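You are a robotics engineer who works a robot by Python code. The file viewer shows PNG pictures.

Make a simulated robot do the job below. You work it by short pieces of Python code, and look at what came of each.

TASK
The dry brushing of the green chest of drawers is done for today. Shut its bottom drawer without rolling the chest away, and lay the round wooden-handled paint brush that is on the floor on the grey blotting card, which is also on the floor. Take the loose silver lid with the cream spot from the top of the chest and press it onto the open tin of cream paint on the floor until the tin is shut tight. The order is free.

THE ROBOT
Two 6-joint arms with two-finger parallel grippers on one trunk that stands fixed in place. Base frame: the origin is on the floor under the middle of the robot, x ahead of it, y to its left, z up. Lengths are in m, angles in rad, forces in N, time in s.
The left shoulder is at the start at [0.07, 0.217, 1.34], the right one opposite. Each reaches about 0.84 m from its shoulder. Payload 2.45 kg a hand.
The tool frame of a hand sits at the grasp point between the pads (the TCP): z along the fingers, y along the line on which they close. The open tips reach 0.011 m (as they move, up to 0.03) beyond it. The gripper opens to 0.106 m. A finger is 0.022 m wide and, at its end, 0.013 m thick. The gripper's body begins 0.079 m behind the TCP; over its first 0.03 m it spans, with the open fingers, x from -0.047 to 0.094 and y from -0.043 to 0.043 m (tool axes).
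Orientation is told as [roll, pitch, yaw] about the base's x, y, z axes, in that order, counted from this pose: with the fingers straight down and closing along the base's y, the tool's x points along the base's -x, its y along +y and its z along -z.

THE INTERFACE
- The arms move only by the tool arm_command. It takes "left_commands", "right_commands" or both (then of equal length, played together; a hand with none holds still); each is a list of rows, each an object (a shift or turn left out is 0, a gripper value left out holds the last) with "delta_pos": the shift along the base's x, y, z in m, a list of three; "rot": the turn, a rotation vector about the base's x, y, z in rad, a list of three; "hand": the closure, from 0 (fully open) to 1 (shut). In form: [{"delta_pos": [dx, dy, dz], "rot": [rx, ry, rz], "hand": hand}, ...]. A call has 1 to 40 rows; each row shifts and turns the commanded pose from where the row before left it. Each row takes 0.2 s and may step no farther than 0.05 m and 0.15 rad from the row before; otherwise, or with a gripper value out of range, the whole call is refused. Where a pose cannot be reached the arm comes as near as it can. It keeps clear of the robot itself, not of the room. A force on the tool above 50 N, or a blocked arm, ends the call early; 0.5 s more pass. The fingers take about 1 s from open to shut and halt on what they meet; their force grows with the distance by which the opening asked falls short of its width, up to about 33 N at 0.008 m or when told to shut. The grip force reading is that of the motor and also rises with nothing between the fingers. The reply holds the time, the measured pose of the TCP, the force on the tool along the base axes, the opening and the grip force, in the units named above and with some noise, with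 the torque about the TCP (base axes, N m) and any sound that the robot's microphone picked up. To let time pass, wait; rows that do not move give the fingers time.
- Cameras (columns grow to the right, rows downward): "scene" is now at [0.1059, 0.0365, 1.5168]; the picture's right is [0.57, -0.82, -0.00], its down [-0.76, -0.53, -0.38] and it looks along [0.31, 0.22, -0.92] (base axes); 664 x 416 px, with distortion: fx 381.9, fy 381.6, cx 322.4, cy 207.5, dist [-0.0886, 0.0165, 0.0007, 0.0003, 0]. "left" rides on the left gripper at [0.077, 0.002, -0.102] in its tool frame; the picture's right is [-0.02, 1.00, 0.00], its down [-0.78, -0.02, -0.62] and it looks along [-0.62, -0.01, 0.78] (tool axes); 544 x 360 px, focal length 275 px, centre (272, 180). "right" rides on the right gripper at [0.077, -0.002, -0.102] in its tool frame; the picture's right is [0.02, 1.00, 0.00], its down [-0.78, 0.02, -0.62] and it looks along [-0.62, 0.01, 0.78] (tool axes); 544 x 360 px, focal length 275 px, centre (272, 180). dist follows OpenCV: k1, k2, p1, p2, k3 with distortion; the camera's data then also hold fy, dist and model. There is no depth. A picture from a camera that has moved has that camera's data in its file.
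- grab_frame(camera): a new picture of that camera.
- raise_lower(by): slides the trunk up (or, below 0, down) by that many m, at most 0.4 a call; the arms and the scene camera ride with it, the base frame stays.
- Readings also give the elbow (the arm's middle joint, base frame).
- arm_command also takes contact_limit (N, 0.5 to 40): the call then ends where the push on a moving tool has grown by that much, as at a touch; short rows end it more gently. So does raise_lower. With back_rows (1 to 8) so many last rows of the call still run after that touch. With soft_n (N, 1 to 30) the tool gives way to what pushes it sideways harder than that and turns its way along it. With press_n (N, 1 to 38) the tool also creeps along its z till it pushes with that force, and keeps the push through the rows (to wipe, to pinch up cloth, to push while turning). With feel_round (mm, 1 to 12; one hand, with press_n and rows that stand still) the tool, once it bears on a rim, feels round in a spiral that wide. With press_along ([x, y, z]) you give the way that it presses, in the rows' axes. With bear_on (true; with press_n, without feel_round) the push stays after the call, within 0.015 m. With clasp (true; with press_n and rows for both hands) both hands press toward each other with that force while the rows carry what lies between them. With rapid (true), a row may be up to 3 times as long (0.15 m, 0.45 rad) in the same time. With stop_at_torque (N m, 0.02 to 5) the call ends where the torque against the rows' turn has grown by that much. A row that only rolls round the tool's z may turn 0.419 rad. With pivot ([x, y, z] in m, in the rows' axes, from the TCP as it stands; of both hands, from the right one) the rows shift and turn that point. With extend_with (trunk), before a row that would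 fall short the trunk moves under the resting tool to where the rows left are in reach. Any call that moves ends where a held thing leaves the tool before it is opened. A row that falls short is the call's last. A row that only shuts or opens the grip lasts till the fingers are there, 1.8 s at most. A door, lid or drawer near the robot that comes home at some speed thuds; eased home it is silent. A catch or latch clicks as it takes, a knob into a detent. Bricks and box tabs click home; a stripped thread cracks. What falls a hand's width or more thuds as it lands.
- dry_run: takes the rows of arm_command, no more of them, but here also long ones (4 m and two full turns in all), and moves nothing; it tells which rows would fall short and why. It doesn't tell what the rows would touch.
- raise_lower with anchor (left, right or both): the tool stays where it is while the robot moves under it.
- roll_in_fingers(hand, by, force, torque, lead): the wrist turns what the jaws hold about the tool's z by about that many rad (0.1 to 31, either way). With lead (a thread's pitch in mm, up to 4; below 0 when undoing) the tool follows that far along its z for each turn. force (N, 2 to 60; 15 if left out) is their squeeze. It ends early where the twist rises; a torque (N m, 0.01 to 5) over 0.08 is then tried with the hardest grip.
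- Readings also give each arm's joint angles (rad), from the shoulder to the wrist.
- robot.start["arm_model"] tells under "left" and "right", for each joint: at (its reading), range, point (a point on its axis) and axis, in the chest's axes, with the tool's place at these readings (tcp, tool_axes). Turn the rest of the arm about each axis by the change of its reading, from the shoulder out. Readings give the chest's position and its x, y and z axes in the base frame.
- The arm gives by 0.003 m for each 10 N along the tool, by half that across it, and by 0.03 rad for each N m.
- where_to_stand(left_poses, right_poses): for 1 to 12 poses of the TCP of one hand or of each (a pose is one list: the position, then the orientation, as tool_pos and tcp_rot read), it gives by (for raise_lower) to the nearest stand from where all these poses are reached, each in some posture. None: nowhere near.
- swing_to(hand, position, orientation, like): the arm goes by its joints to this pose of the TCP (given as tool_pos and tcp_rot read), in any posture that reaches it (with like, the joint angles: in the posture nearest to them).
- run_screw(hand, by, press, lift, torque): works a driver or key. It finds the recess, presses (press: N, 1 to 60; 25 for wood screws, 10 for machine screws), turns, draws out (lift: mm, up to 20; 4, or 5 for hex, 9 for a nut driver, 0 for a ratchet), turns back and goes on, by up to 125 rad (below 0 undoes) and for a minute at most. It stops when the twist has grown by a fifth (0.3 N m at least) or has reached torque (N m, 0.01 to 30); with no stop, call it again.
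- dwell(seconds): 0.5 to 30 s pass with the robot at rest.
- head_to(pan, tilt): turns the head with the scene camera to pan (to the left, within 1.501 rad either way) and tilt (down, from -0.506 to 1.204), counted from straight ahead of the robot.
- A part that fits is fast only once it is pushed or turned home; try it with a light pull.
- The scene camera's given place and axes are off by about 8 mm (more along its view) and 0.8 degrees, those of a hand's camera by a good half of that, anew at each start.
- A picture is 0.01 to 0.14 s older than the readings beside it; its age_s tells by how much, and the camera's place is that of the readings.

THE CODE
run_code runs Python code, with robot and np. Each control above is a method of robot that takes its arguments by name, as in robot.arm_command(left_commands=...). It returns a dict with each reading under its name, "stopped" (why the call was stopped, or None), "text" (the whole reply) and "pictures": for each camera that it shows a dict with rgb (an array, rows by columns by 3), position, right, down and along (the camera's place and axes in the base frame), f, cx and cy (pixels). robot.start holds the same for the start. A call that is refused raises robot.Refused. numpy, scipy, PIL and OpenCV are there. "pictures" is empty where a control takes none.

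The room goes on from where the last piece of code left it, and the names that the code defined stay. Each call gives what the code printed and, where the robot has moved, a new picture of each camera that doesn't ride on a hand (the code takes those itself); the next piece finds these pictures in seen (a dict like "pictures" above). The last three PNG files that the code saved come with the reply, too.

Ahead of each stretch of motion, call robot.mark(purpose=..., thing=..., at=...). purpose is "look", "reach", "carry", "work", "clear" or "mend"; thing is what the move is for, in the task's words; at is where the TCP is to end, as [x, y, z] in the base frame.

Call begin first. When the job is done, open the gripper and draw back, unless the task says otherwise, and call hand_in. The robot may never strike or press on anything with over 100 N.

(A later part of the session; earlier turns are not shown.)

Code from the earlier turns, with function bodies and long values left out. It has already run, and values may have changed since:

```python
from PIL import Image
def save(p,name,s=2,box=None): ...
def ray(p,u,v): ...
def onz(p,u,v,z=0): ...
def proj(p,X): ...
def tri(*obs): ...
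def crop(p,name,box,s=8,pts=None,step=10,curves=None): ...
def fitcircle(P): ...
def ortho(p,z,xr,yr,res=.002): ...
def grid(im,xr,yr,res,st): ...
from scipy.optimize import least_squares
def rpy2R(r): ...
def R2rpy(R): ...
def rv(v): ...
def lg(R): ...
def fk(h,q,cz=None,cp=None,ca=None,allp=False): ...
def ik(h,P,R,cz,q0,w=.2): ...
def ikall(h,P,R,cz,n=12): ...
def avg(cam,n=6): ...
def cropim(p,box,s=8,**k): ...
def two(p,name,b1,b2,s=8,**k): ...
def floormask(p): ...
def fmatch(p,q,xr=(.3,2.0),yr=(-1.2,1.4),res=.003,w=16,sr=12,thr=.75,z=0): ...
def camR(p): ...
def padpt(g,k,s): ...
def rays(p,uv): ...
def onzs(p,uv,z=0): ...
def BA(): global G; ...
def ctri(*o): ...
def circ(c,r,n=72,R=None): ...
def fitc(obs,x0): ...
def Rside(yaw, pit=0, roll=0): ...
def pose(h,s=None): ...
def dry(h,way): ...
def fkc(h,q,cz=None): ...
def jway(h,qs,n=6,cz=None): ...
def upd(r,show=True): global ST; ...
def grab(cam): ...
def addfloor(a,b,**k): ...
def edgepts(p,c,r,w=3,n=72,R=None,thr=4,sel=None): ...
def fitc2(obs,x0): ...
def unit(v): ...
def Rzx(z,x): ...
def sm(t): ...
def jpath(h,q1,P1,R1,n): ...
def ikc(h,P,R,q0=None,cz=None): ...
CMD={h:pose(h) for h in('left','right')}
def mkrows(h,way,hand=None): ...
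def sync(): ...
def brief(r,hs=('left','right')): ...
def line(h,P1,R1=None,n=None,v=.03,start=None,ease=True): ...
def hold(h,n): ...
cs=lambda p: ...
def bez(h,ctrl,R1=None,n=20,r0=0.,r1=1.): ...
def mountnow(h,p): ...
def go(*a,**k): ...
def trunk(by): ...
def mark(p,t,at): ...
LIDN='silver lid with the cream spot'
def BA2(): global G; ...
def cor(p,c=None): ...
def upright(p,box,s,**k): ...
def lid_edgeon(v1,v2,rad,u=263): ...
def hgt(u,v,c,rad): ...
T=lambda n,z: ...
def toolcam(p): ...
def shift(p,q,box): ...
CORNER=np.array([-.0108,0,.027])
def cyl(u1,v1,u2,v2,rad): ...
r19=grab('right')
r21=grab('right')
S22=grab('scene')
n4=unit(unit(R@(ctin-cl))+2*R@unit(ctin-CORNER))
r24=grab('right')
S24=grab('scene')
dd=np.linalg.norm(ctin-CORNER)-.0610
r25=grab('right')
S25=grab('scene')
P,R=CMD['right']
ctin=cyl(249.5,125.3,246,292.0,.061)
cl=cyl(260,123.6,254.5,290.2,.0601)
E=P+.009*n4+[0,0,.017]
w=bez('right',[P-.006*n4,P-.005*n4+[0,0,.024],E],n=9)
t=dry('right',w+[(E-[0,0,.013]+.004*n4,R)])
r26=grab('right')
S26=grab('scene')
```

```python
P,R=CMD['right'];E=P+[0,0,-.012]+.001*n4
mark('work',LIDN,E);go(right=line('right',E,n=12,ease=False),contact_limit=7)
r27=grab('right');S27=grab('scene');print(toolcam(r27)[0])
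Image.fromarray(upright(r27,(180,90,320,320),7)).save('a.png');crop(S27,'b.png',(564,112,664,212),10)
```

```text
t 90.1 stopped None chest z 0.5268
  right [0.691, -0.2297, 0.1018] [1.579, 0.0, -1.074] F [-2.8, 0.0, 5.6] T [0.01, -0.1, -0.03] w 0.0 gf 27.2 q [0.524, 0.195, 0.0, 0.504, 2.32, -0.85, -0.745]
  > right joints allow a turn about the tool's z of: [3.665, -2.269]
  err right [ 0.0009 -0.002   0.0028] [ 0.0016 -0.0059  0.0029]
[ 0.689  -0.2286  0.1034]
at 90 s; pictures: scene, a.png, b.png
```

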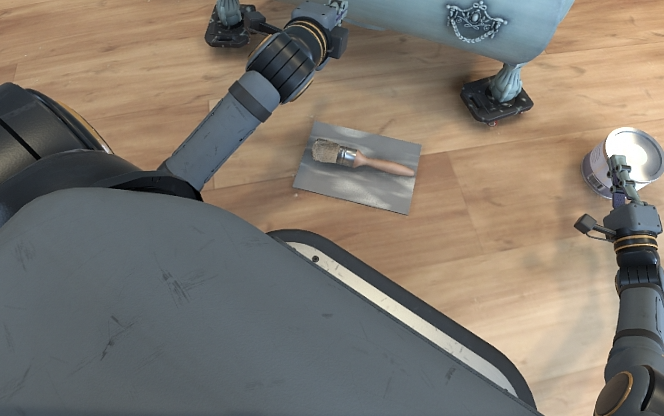

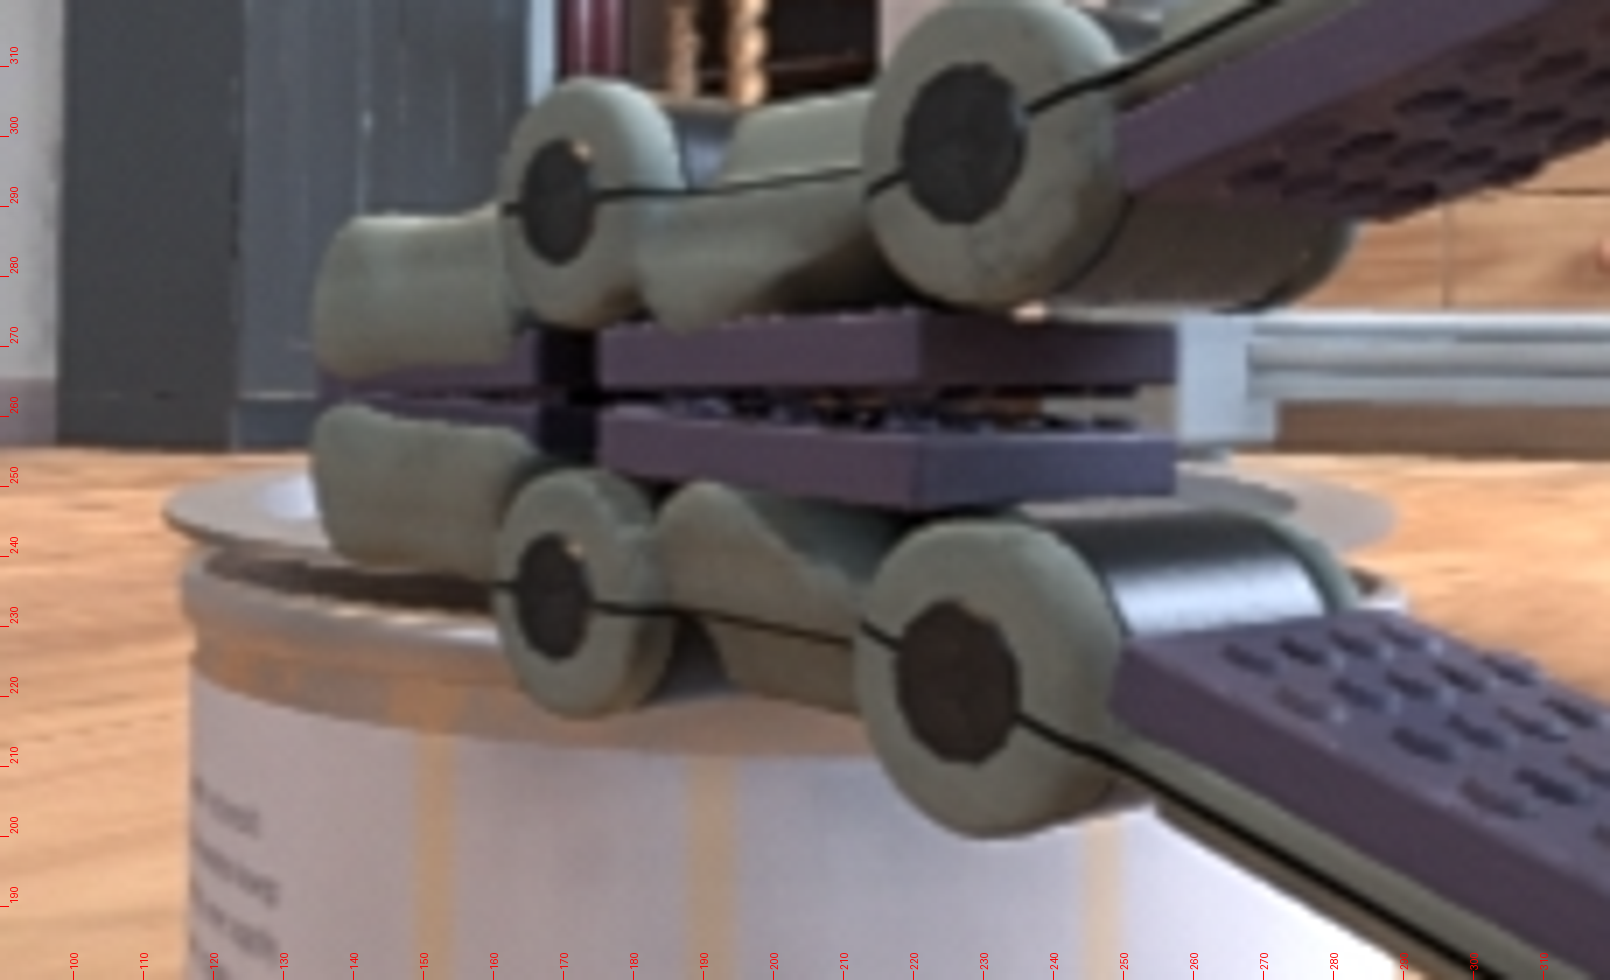

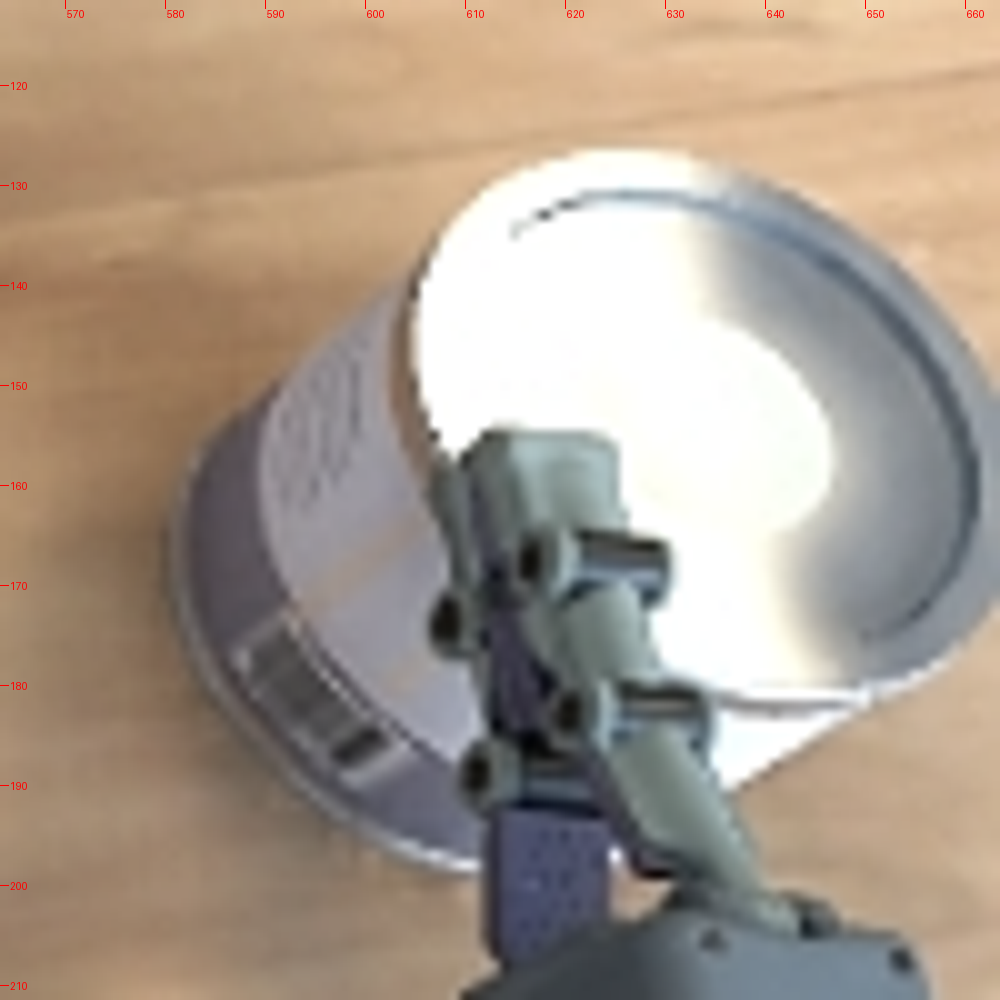

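```python
P,R=CMD['right'];n5=unit(n4+[0,-.12,0]);E=P+.0045*n5
mark('work',LIDN,E);go(right=line('right',E,n=7,ease=False),contact_limit=8)
r28=grab('right');S28=grab('scene');print(toolcam(r28)[0])
print('tin shift',shift(S22,S28,(580,140,598,195)),shift(S22,S28,(380,130,470,230)))
Image.fromarray(upright(r28,(180,90,320,320),7)).save('a.png');crop(S28,'b.png',(564,112,664,212),10)
```

```text
t 91.9 stopped None chest z 0.5268
  right [0.6929, -0.2296, 0.1023] [1.575, -0.004, -1.081] F [-1.7, 1.3, 5.5] T [0.02, -0.1, 0.04] w 0.0 gf 27.4 q [0.541, 0.194, 0.0, 0.476, 2.323, -0.852, -0.759]
  > right joints allow a turn about the tool's z of: [3.665, -2.269]
  err right [-0.001   0.0016  0.0023] [-0.0044 -0.0022 -0.0051]
[ 0.692  -0.2316  0.1038]
tin shift [0.0642 0.3536] [-0.1148  0.0899]
at 92 s; pictures: scene, a.png, b.png
```

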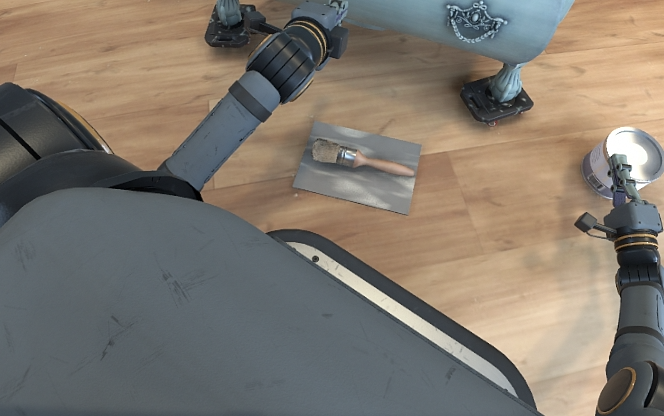

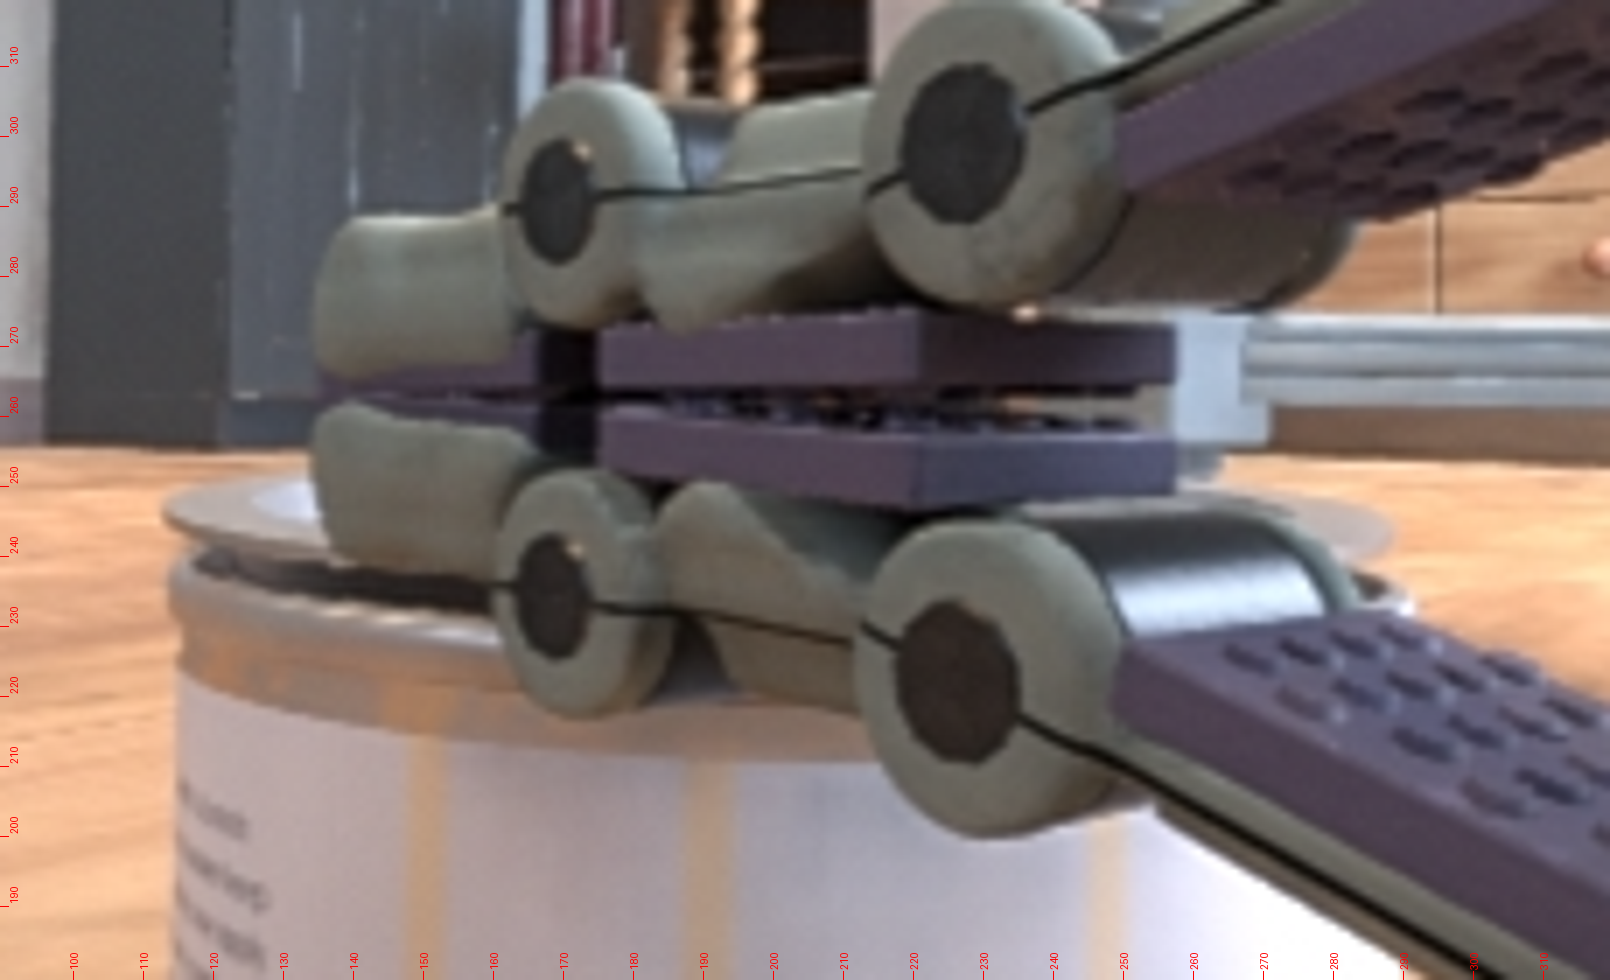

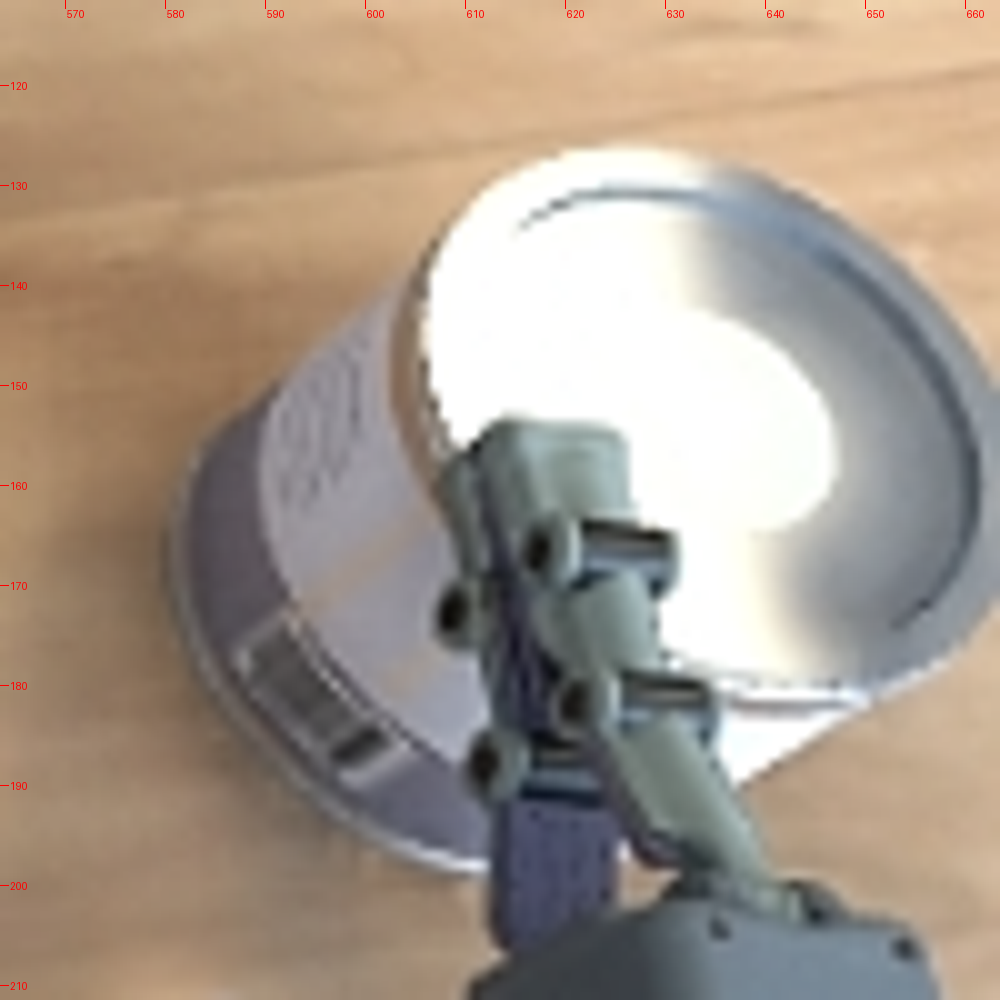

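```python
def edge_v(p,u0,u1,v0,v1):
    im=p['rgb'].astype(float);out=[]
    for u in range(u0,u1+1):
        col=im[v0:v1,u];g=np.linalg.norm(col[1:]-col[:-1],axis=1);j=g.argmax();k=np.arange(max(0,j-2),min(len(g),j+3));out.append((u,v0+.5+(g[k]**2*k).sum()/(g[k]**2).sum()))
    return np.array(out)
for p,(a,b) in((r19,((190,225,119,131),(160,172,283,297))),(r21,((200,240,117,130),(236,244,283,297))),(r25,((190,230,120,132),(160,172,283,297))),(r27,((175,218,110,122),(150,168,283,297))),(r28,((175,218,108,120),(150,168,283,297)))):
    A=np.median(edge_v(p,*a),0);B=np.median(edge_v(p,*b),0);c_=cyl(*A,*B,.060);Pc,Rc=toolcam(p);print(A,B,c_,Pc+Rc@c_)
ctin=c_
A=edge_v(r28,244,249,107,118);B=edge_v(r28,241,246,283,295);print(A[:,1],B[:,1])
cl=cyl(246.5,A[:,1].min(),243.5,B[:,1].max(),.0601);P,R=CMD['right'];print(cl,R@(ctin-cl))
Image.fromarray(upright(r28,(120,90,290,320),7)).save('a.png')
```

```text
[207.5    125.2446] [166.     289.0138] [-0.0681  0.      0.0572] [ 0.7649 -0.2568  0.0975]
[220.     123.8692] [240.    289.685] [-0.0662  0.      0.0559] [ 0.7634 -0.2551  0.088 ]
[210.    126.623] [166.     288.6995] [-0.0698  0.      0.0584] [ 0.7657 -0.2574  0.0934]
[196.5    116.5836] [159.     288.8972] [-0.059  0.     0.052] [ 0.7629 -0.2555  0.1037]
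[196.5    114.6485] [159.     289.6372] [-0.0567  0.      0.0502] [ 0.763  -0.2579  0.1042]
[113.9266 112.8721 112.9231 112.6409 112.9507 114.1169] [287.8682 288.4542 288.6861 288.7517 288.4042 286.8583]
[-0.0546  0.      0.0501] [ 0.0011 -0.0017  0.    ]
at 92 s; pictures: a.png
```

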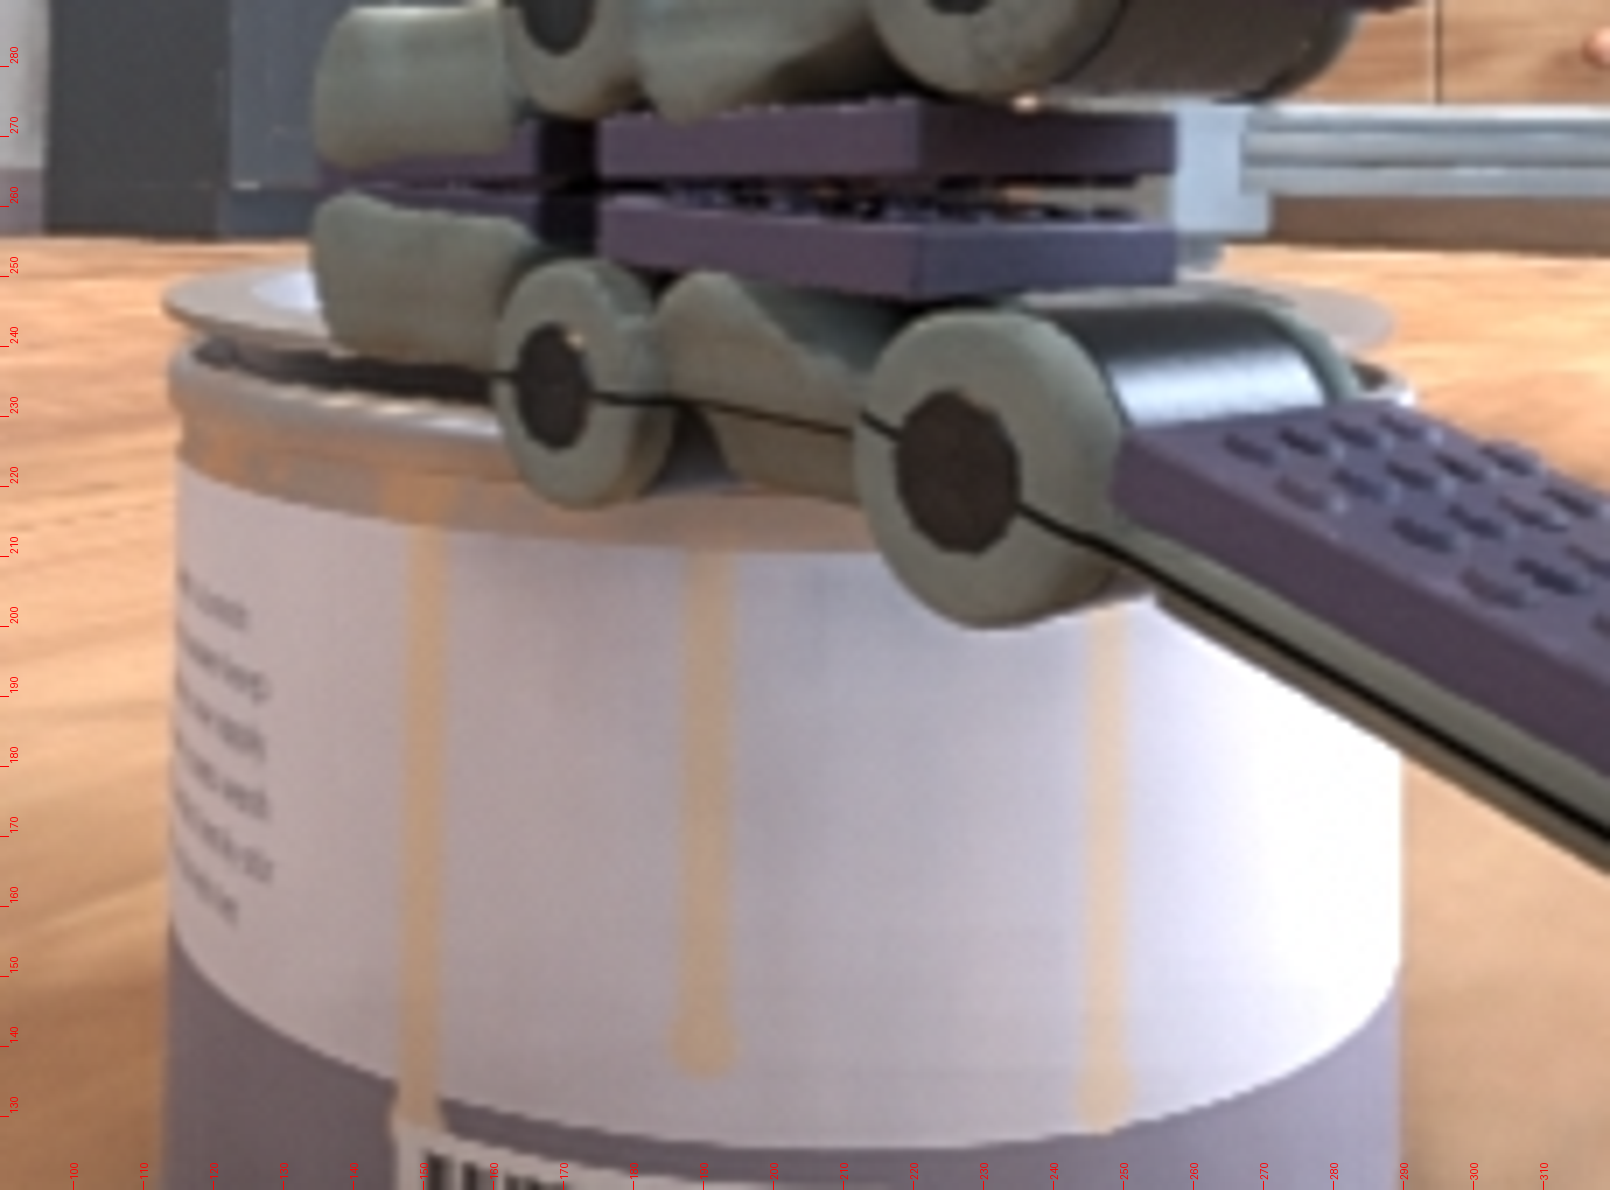

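```python
P,R=CMD['right'];E=P+[.0007,-.0019,0]
go(right=line('right',E,n=4,ease=False),contact_limit=8)
r29=grab('right');S29=grab('scene');print(toolcam(r29)[0])
p=r29;A=np.median(edge_v(p,175,218,108,120),0);B=np.median(edge_v(p,150,168,283,297),0);ctin=cyl(*A,*B,.060)
A=edge_v(p,240,249,107,118);B=edge_v(p,238,246,283,295);print(A[:,1],B[:,1])
cl=cyl(246.5,A[:,1].min(),243.5,B[:,1].max(),.0601);print(ctin,cl,R@(ctin-cl))
Image.fromarray(upright(r29,(180,90,320,320),7)).save('a.png');crop(S29,'b.png',(564,112,664,212),10)
```

```text
t 92.9 stopped None chest z 0.5267
  right [0.6947, -0.2328, 0.1004] [1.571, -0.003, -1.083] F [-0.3, -0.9, 2.6] T [0.0, -0.05, 0.0] w 0.0 gf 27.6 q [0.571, 0.195, 0.0, 0.422, 2.332, -0.867, -0.778]
  > right joints allow a turn about the tool's z of: [3.84, -2.094]
  err right [ 0.0005 -0.0002 -0.0004] [-0.0038  0.0026 -0.0053]
[ 0.6937 -0.234   0.1009]
[108.6898 108.7538 114.3599 112.5811 112.8455 112.5074 112.2432 112.4829
 113.4484 115.2231] [283.6877 285.0301 285.314  283.9156 285.8326 284.8987 284.5332 285.433
 286.5931]
[-0.0533  0.      0.0504] [-0.0518  0.      0.0499] [ 0.0011 -0.0011  0.    ]
at 93 s; pictures: scene, a.png, b.png
```

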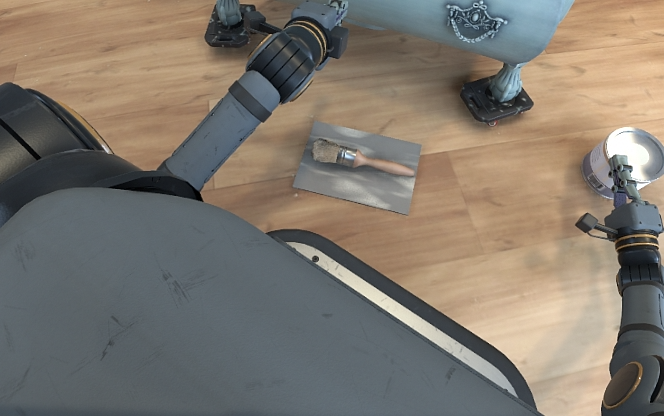

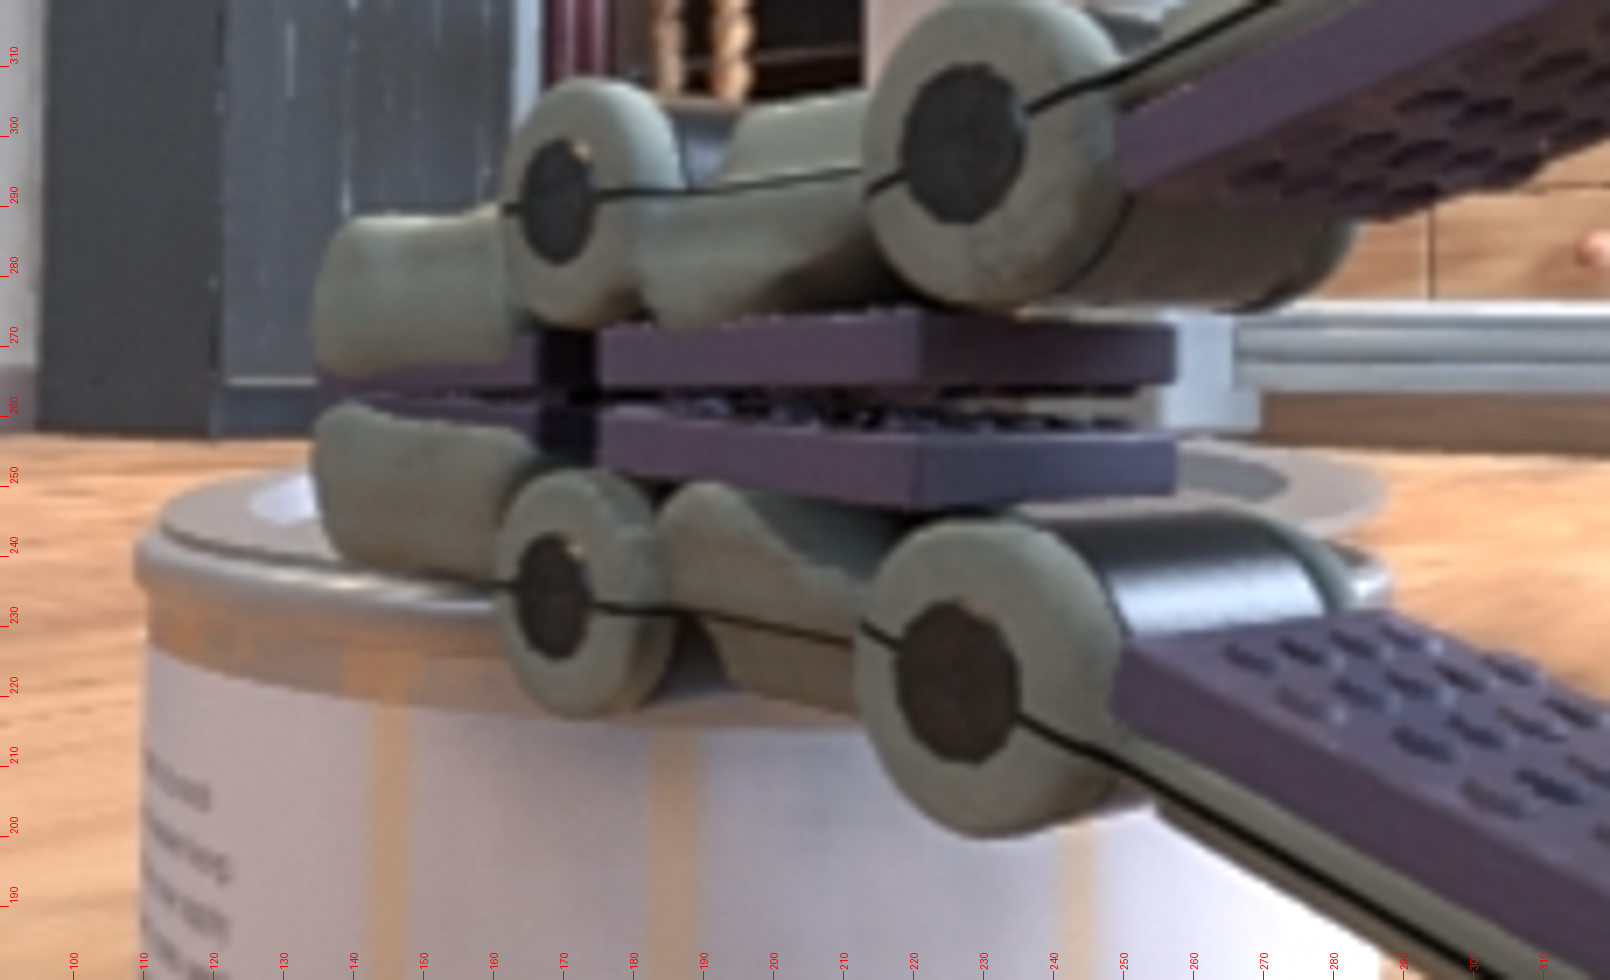

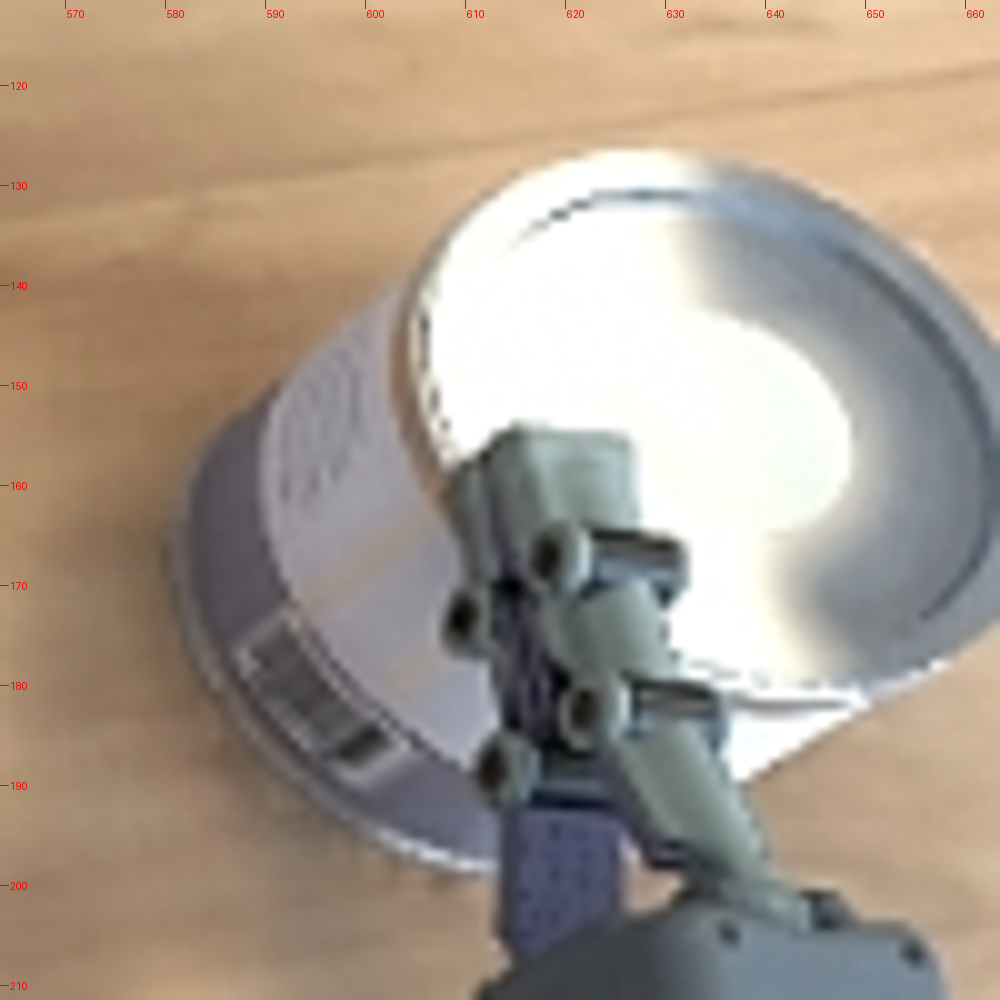

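```python
P,R=CMD['right'];E=P+[-.001,.0005,.022]
mark('reach',LIDN,[.745,-.255,.11]);go(right=line('right',E,n=6))
r30=grab('right');S30=grab('scene');print(toolcam(r30)[0])
Image.fromarray(upright(r30,(150,90,290,320),7)).save('a.png');crop(S30,'b.png',(564,112,664,212),10)
```

```text
t 94.5 stopped None chest z 0.5267
  right [0.6939, -0.2328, 0.1201] [1.57, -0.001, -1.083] F [0.4, -0.3, 0.4] T [0.01, 0.02, -0.01] w 0.0 gf 27.1 q [0.447, 0.211, 0.0, 0.698, 2.25, -0.763, -0.616]
  > right joints allow a turn about the tool's z of: [3.491, -2.269]
  err right [ 0.0005 -0.0007 -0.0026] [-0.0012  0.0035 -0.0035]
[ 0.6923 -0.2331  0.1218]
at 95 s; pictures: scene, a.png, b.png
```

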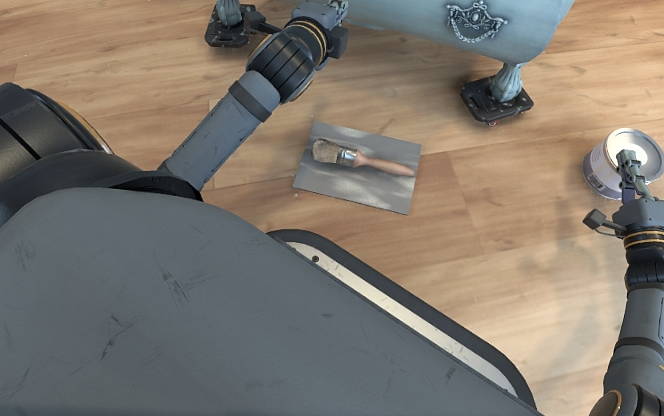

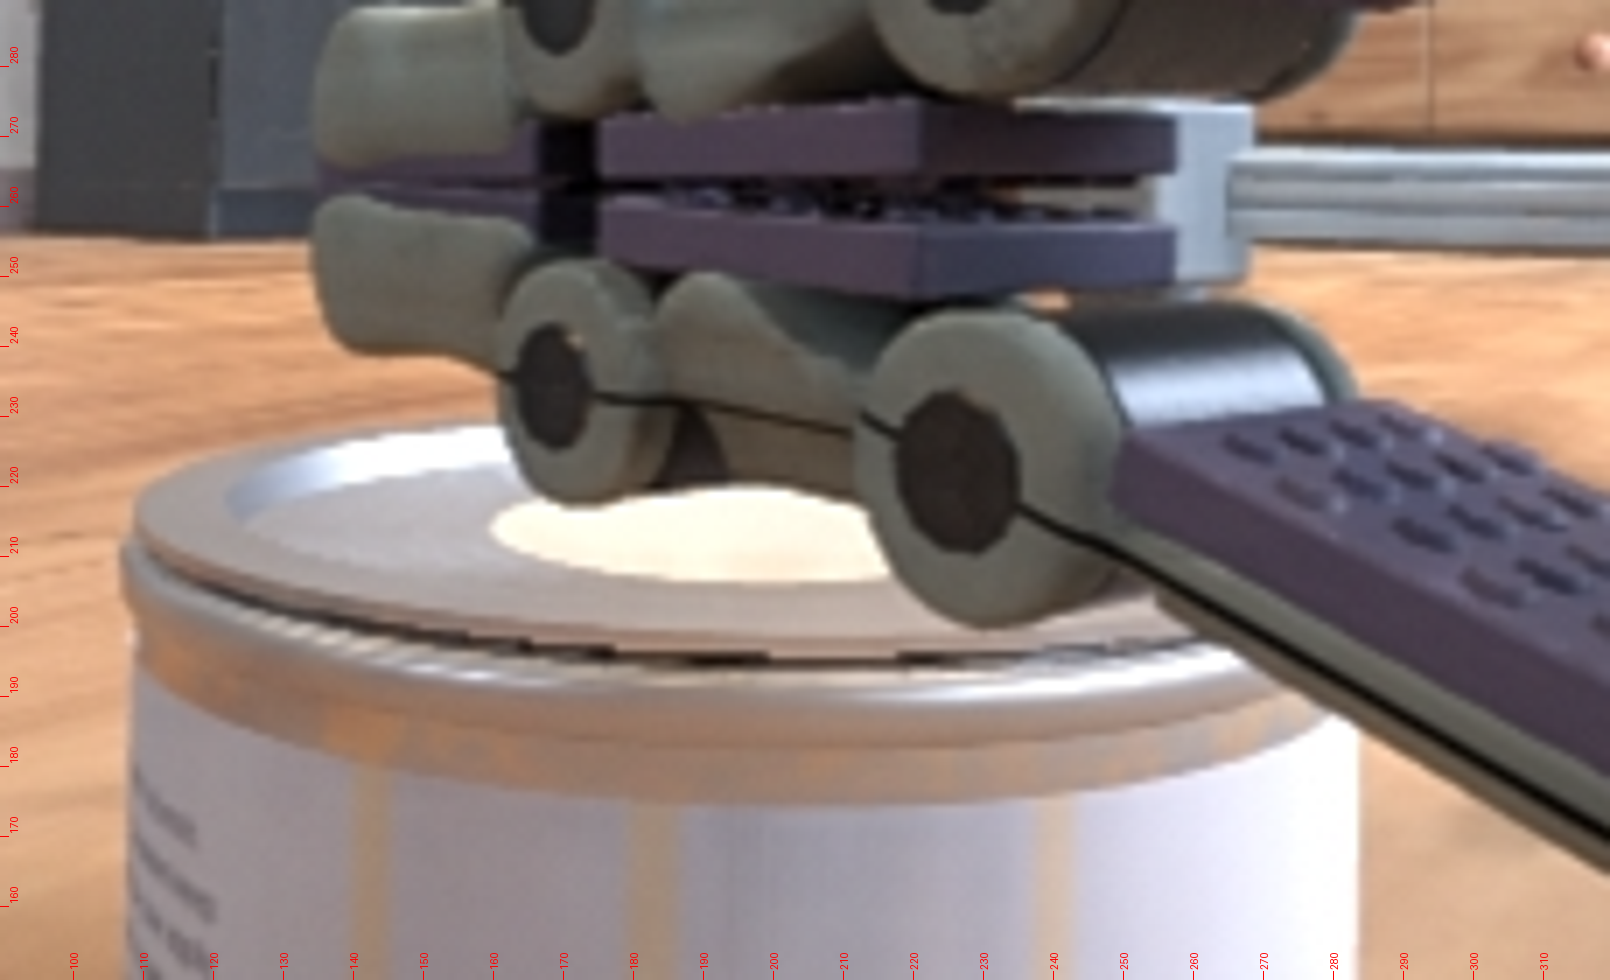

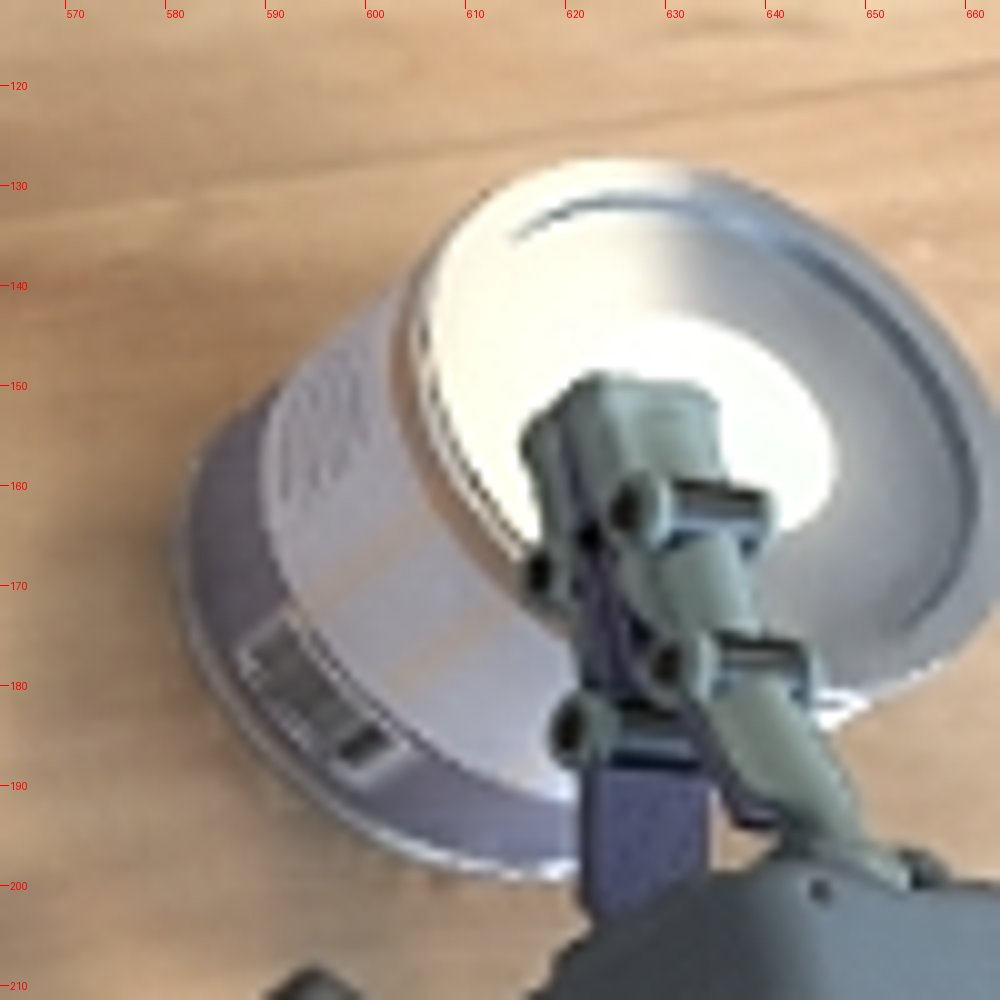

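```python
def fitlid(p,x0,sel,ws=(4,2.5,1.5),rings=((.0601,0),(.025,-.0038))):
    x=np.array(x0,float);pc=cor(p)
    for w in ws:
        Rl=rv([x[3],x[4],0]);obs=[edgepts(p,x[:3]+Rl@[0,0,dz],r,w,n=120,R=Rl,thr=8,sel=sel) for r,dz in rings]
        def f(x):
            Rl=rv([x[3],x[4],0]);out=[]
            for (r,dz),uv in zip(rings,obs):
                if not len(uv): continue
                U=proj(pc,circ(x[:3]+Rl@[0,0,dz],r,721,Rl))[:-1];T=np.roll(U,-1,0)-np.roll(U,1,0);N=np.c_[T[:,1],-T[:,0]];N/=np.linalg.norm(N,axis=1)[:,None]
                j=((uv[:,None]-U[None])**2).sum(2).argmin(1);out.append(((uv-U[j])*N[j]).sum(1))
            return np.concatenate(out)
        s=least_squares(f,x,loss='cauchy',f_scale=.6,x_scale=[.001]*3+[.01]*2);x=s.x
    return x,np.median(np.abs(s.fun))
p=r30;A=np.median(edge_v(p,150,190,102,114),0);B=np.median(edge_v(p,150,168,278,292),0);Pc,Rc=toolcam(p);tc=Pc+Rc@cyl(*A,*B,.060);print('tin',tc)
x,e=fitlid(r30,[tc[0],tc[1],.089,0,0],lambda a,u:(u[1]<158) or (u[0]<216 and u[1]<210) or (u[0]<198.5 and u[1]<255));print(x,e)
Rl_=rv([x[3],x[4],0]);Image.fromarray(upright(r30,(150,90,290,320),7,curves=[proj(cor(r30),circ(x[:3],.0601,R=Rl_)),proj(cor(r30),circ(x[:3]-[0,0,.0038],.025,R=Rl_)),proj(cor(r30),circ([tc[0],tc[1],.0852],.0595))])).save('a.png')
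TC=np.array([.7632,-.2562,.089]);TP=np.array([.009,0,.0265])
for yaw,pit in((0,45),(3,48),(5,50),(0,52)):
    Rp=Rside(yaw,pit,-90);Pp=TC-Rp@TP;q,e=ikc('right',Pp+[0,0,.02],Rp,[.7,.1,0,.8,.3,-.6,0])
    w=jpath('right',q,Pp+[0,0,.02],Rp,20)
    print(yaw,pit,q,e,ikc('right',Pp-[0,0,.02],Rp,q),dry('right',w+[(Pp-[0,0,.02],Rp)]))
```

```text
tin [ 0.7636 -0.2555  0.1219]
[ 0.7632 -0.2553  0.0912 -0.0436 -0.0546] 0.3003180959021573
0 45 [ 0.6409  0.081   0.      0.9653  0.1091 -0.8233 -0.0624] 3.9642707861769167e-10 (array([ 0.6671,  0.0753,  0.    ,  0.7981,  0.1183, -0.6829, -0.0827]), np.float64(3.5852548335475484e-08)) every row is in reach
3 48 [ 0.689   0.0948  0.      0.911   0.1692 -0.8744 -0.1436] 5.540229245217264e-11 (array([ 0.7189,  0.0884,  0.    ,  0.7368,  0.1849, -0.7318, -0.1757]), np.float64(9.937063431669227e-08)) every row is in reach
5 50 [ 0.7253  0.1022  0.      0.8662  0.2013 -0.9055 -0.195 ] 4.260830257333261e-11 (array([ 0.7598,  0.0955,  0.    ,  0.6833,  0.2203, -0.7597, -0.2337]), np.float64(1.5483064871130534e-12)) every row is in reach
0 52 [ 0.7527  0.0766  0.      0.8386  0.0949 -0.9305 -0.0633] 1.5821117722788556e-09 (array([ 0.7894,  0.0716,  0.    ,  0.651 ,  0.1008, -0.7801, -0.0805]), np.float64(3.2156277783249515e-12)) every row is in reach
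at 95 s; pictures: scene, a.png
```

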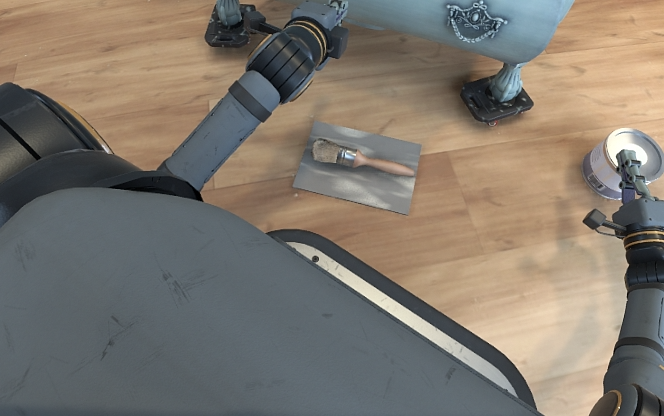

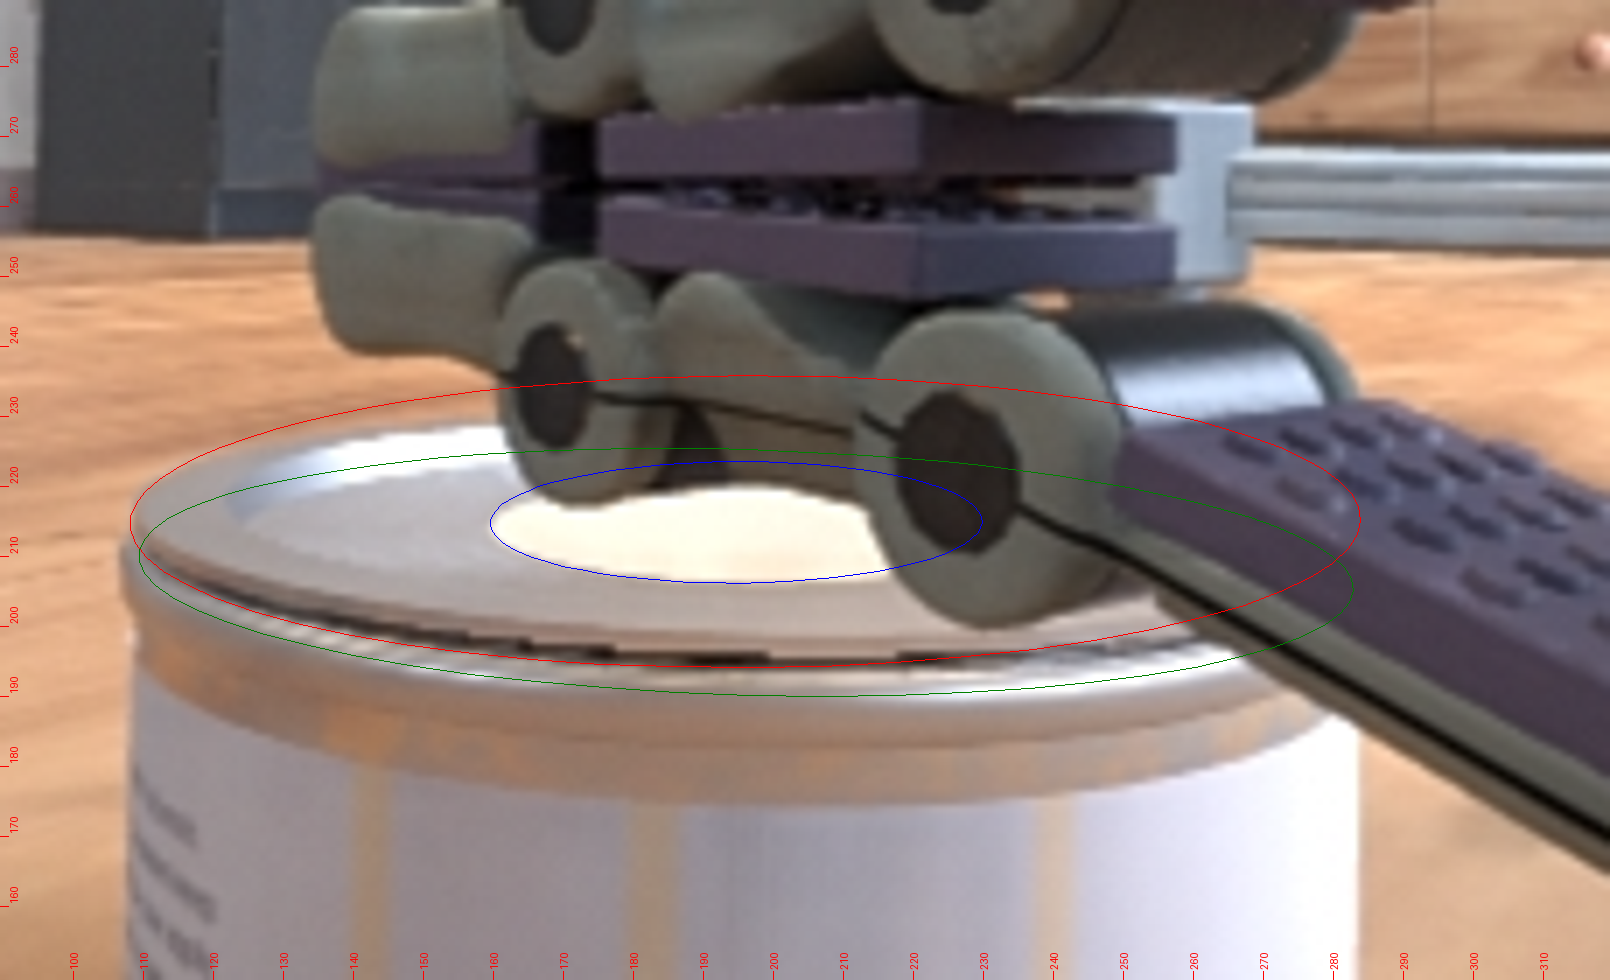

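```python
Rp=Rside(3,50,-90);Pp=TC-Rp@TP;E=Pp+[0,0,.025]
w=line('right',E,Rp,n=20);q=None
for i,(p,r) in enumerate(w):
    q,e=ikc('right',p,r,q)
    if i%2: print(i,q.round(2),min((p+r@np.array(v))[2] for v in[(.011,-.013,.027),(.012,-.02,-.003),(.013,-.024,-.03),(-.012,-.02,-.003)]).round(3),p+r@[.094,-.02,-.085])
t=dry('right',w);print(t)
if t.startswith('every'):
    mark('reach',LIDN,E);go(right=w)
r31=grab('right');S31=grab('scene');print(toolcam(r31)[0])
Image.fromarray(np.rot90(cropim(r31,(130,20,400,200),6),2)).save('a.png');crop(S31,'b.png',(564,112,664,212),10)
```

```text
1 [ 0.43  0.22  0.    0.75  2.19 -0.74 -0.58] 0.099 [ 0.5755 -0.1922  0.1011]
3 [ 0.43  0.24  0.    0.8   2.02 -0.71 -0.51] 0.101 [ 0.5786 -0.1998  0.1003]
5 [ 0.44  0.25  0.    0.87  1.76 -0.68 -0.39] 0.104 [ 0.5834 -0.2114  0.1006]
7 [ 0.47  0.25  0.    0.93  1.43 -0.69 -0.25] 0.103 [ 0.5896 -0.2258  0.1031]
9 [ 0.51  0.24  0.    0.97  1.09 -0.74 -0.14] 0.103 [ 0.597  -0.2413  0.1086]
11 [ 0.57  0.21  0.    0.98  0.79 -0.81 -0.09] 0.104 [ 0.6052 -0.2558  0.1167]
13 [ 0.62  0.17  0.    0.97  0.54 -0.87 -0.09] 0.106 [ 0.6134 -0.2679  0.1263]
15 [ 0.67  0.13  0.    0.94  0.34 -0.9  -0.11] 0.109 [ 0.6206 -0.2765  0.1355]
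17 [ 0.71  0.1   0.    0.91  0.21 -0.92 -0.13] 0.111 [ 0.6257 -0.2816  0.1422]
19 [ 0.72  0.09  0.    0.89  0.16 -0.92 -0.14] 0.112 [ 0.6276 -0.2833  0.1448]
every row is in reach
t 98.9 stopped None chest z 0.5257
  right [0.755, -0.2578, 0.1389] [-0.004, -0.694, 0.053] F [-0.2, -0.7, 0.7] T [0.01, -0.03, 0.0] w 0.0 gf 27.9 q [0.738, 0.089, 0.0, 0.86, 0.152, -0.908, -0.138]
  > right joints allow a turn about the tool's z of: [3.142, -2.793]
  err right [ 0.0019 -0.0011 -0.0012] [-0.0033  0.004  -0.0019]
[ 0.752  -0.2582  0.1393]
at 99 s; pictures: scene, a.png, b.png
```

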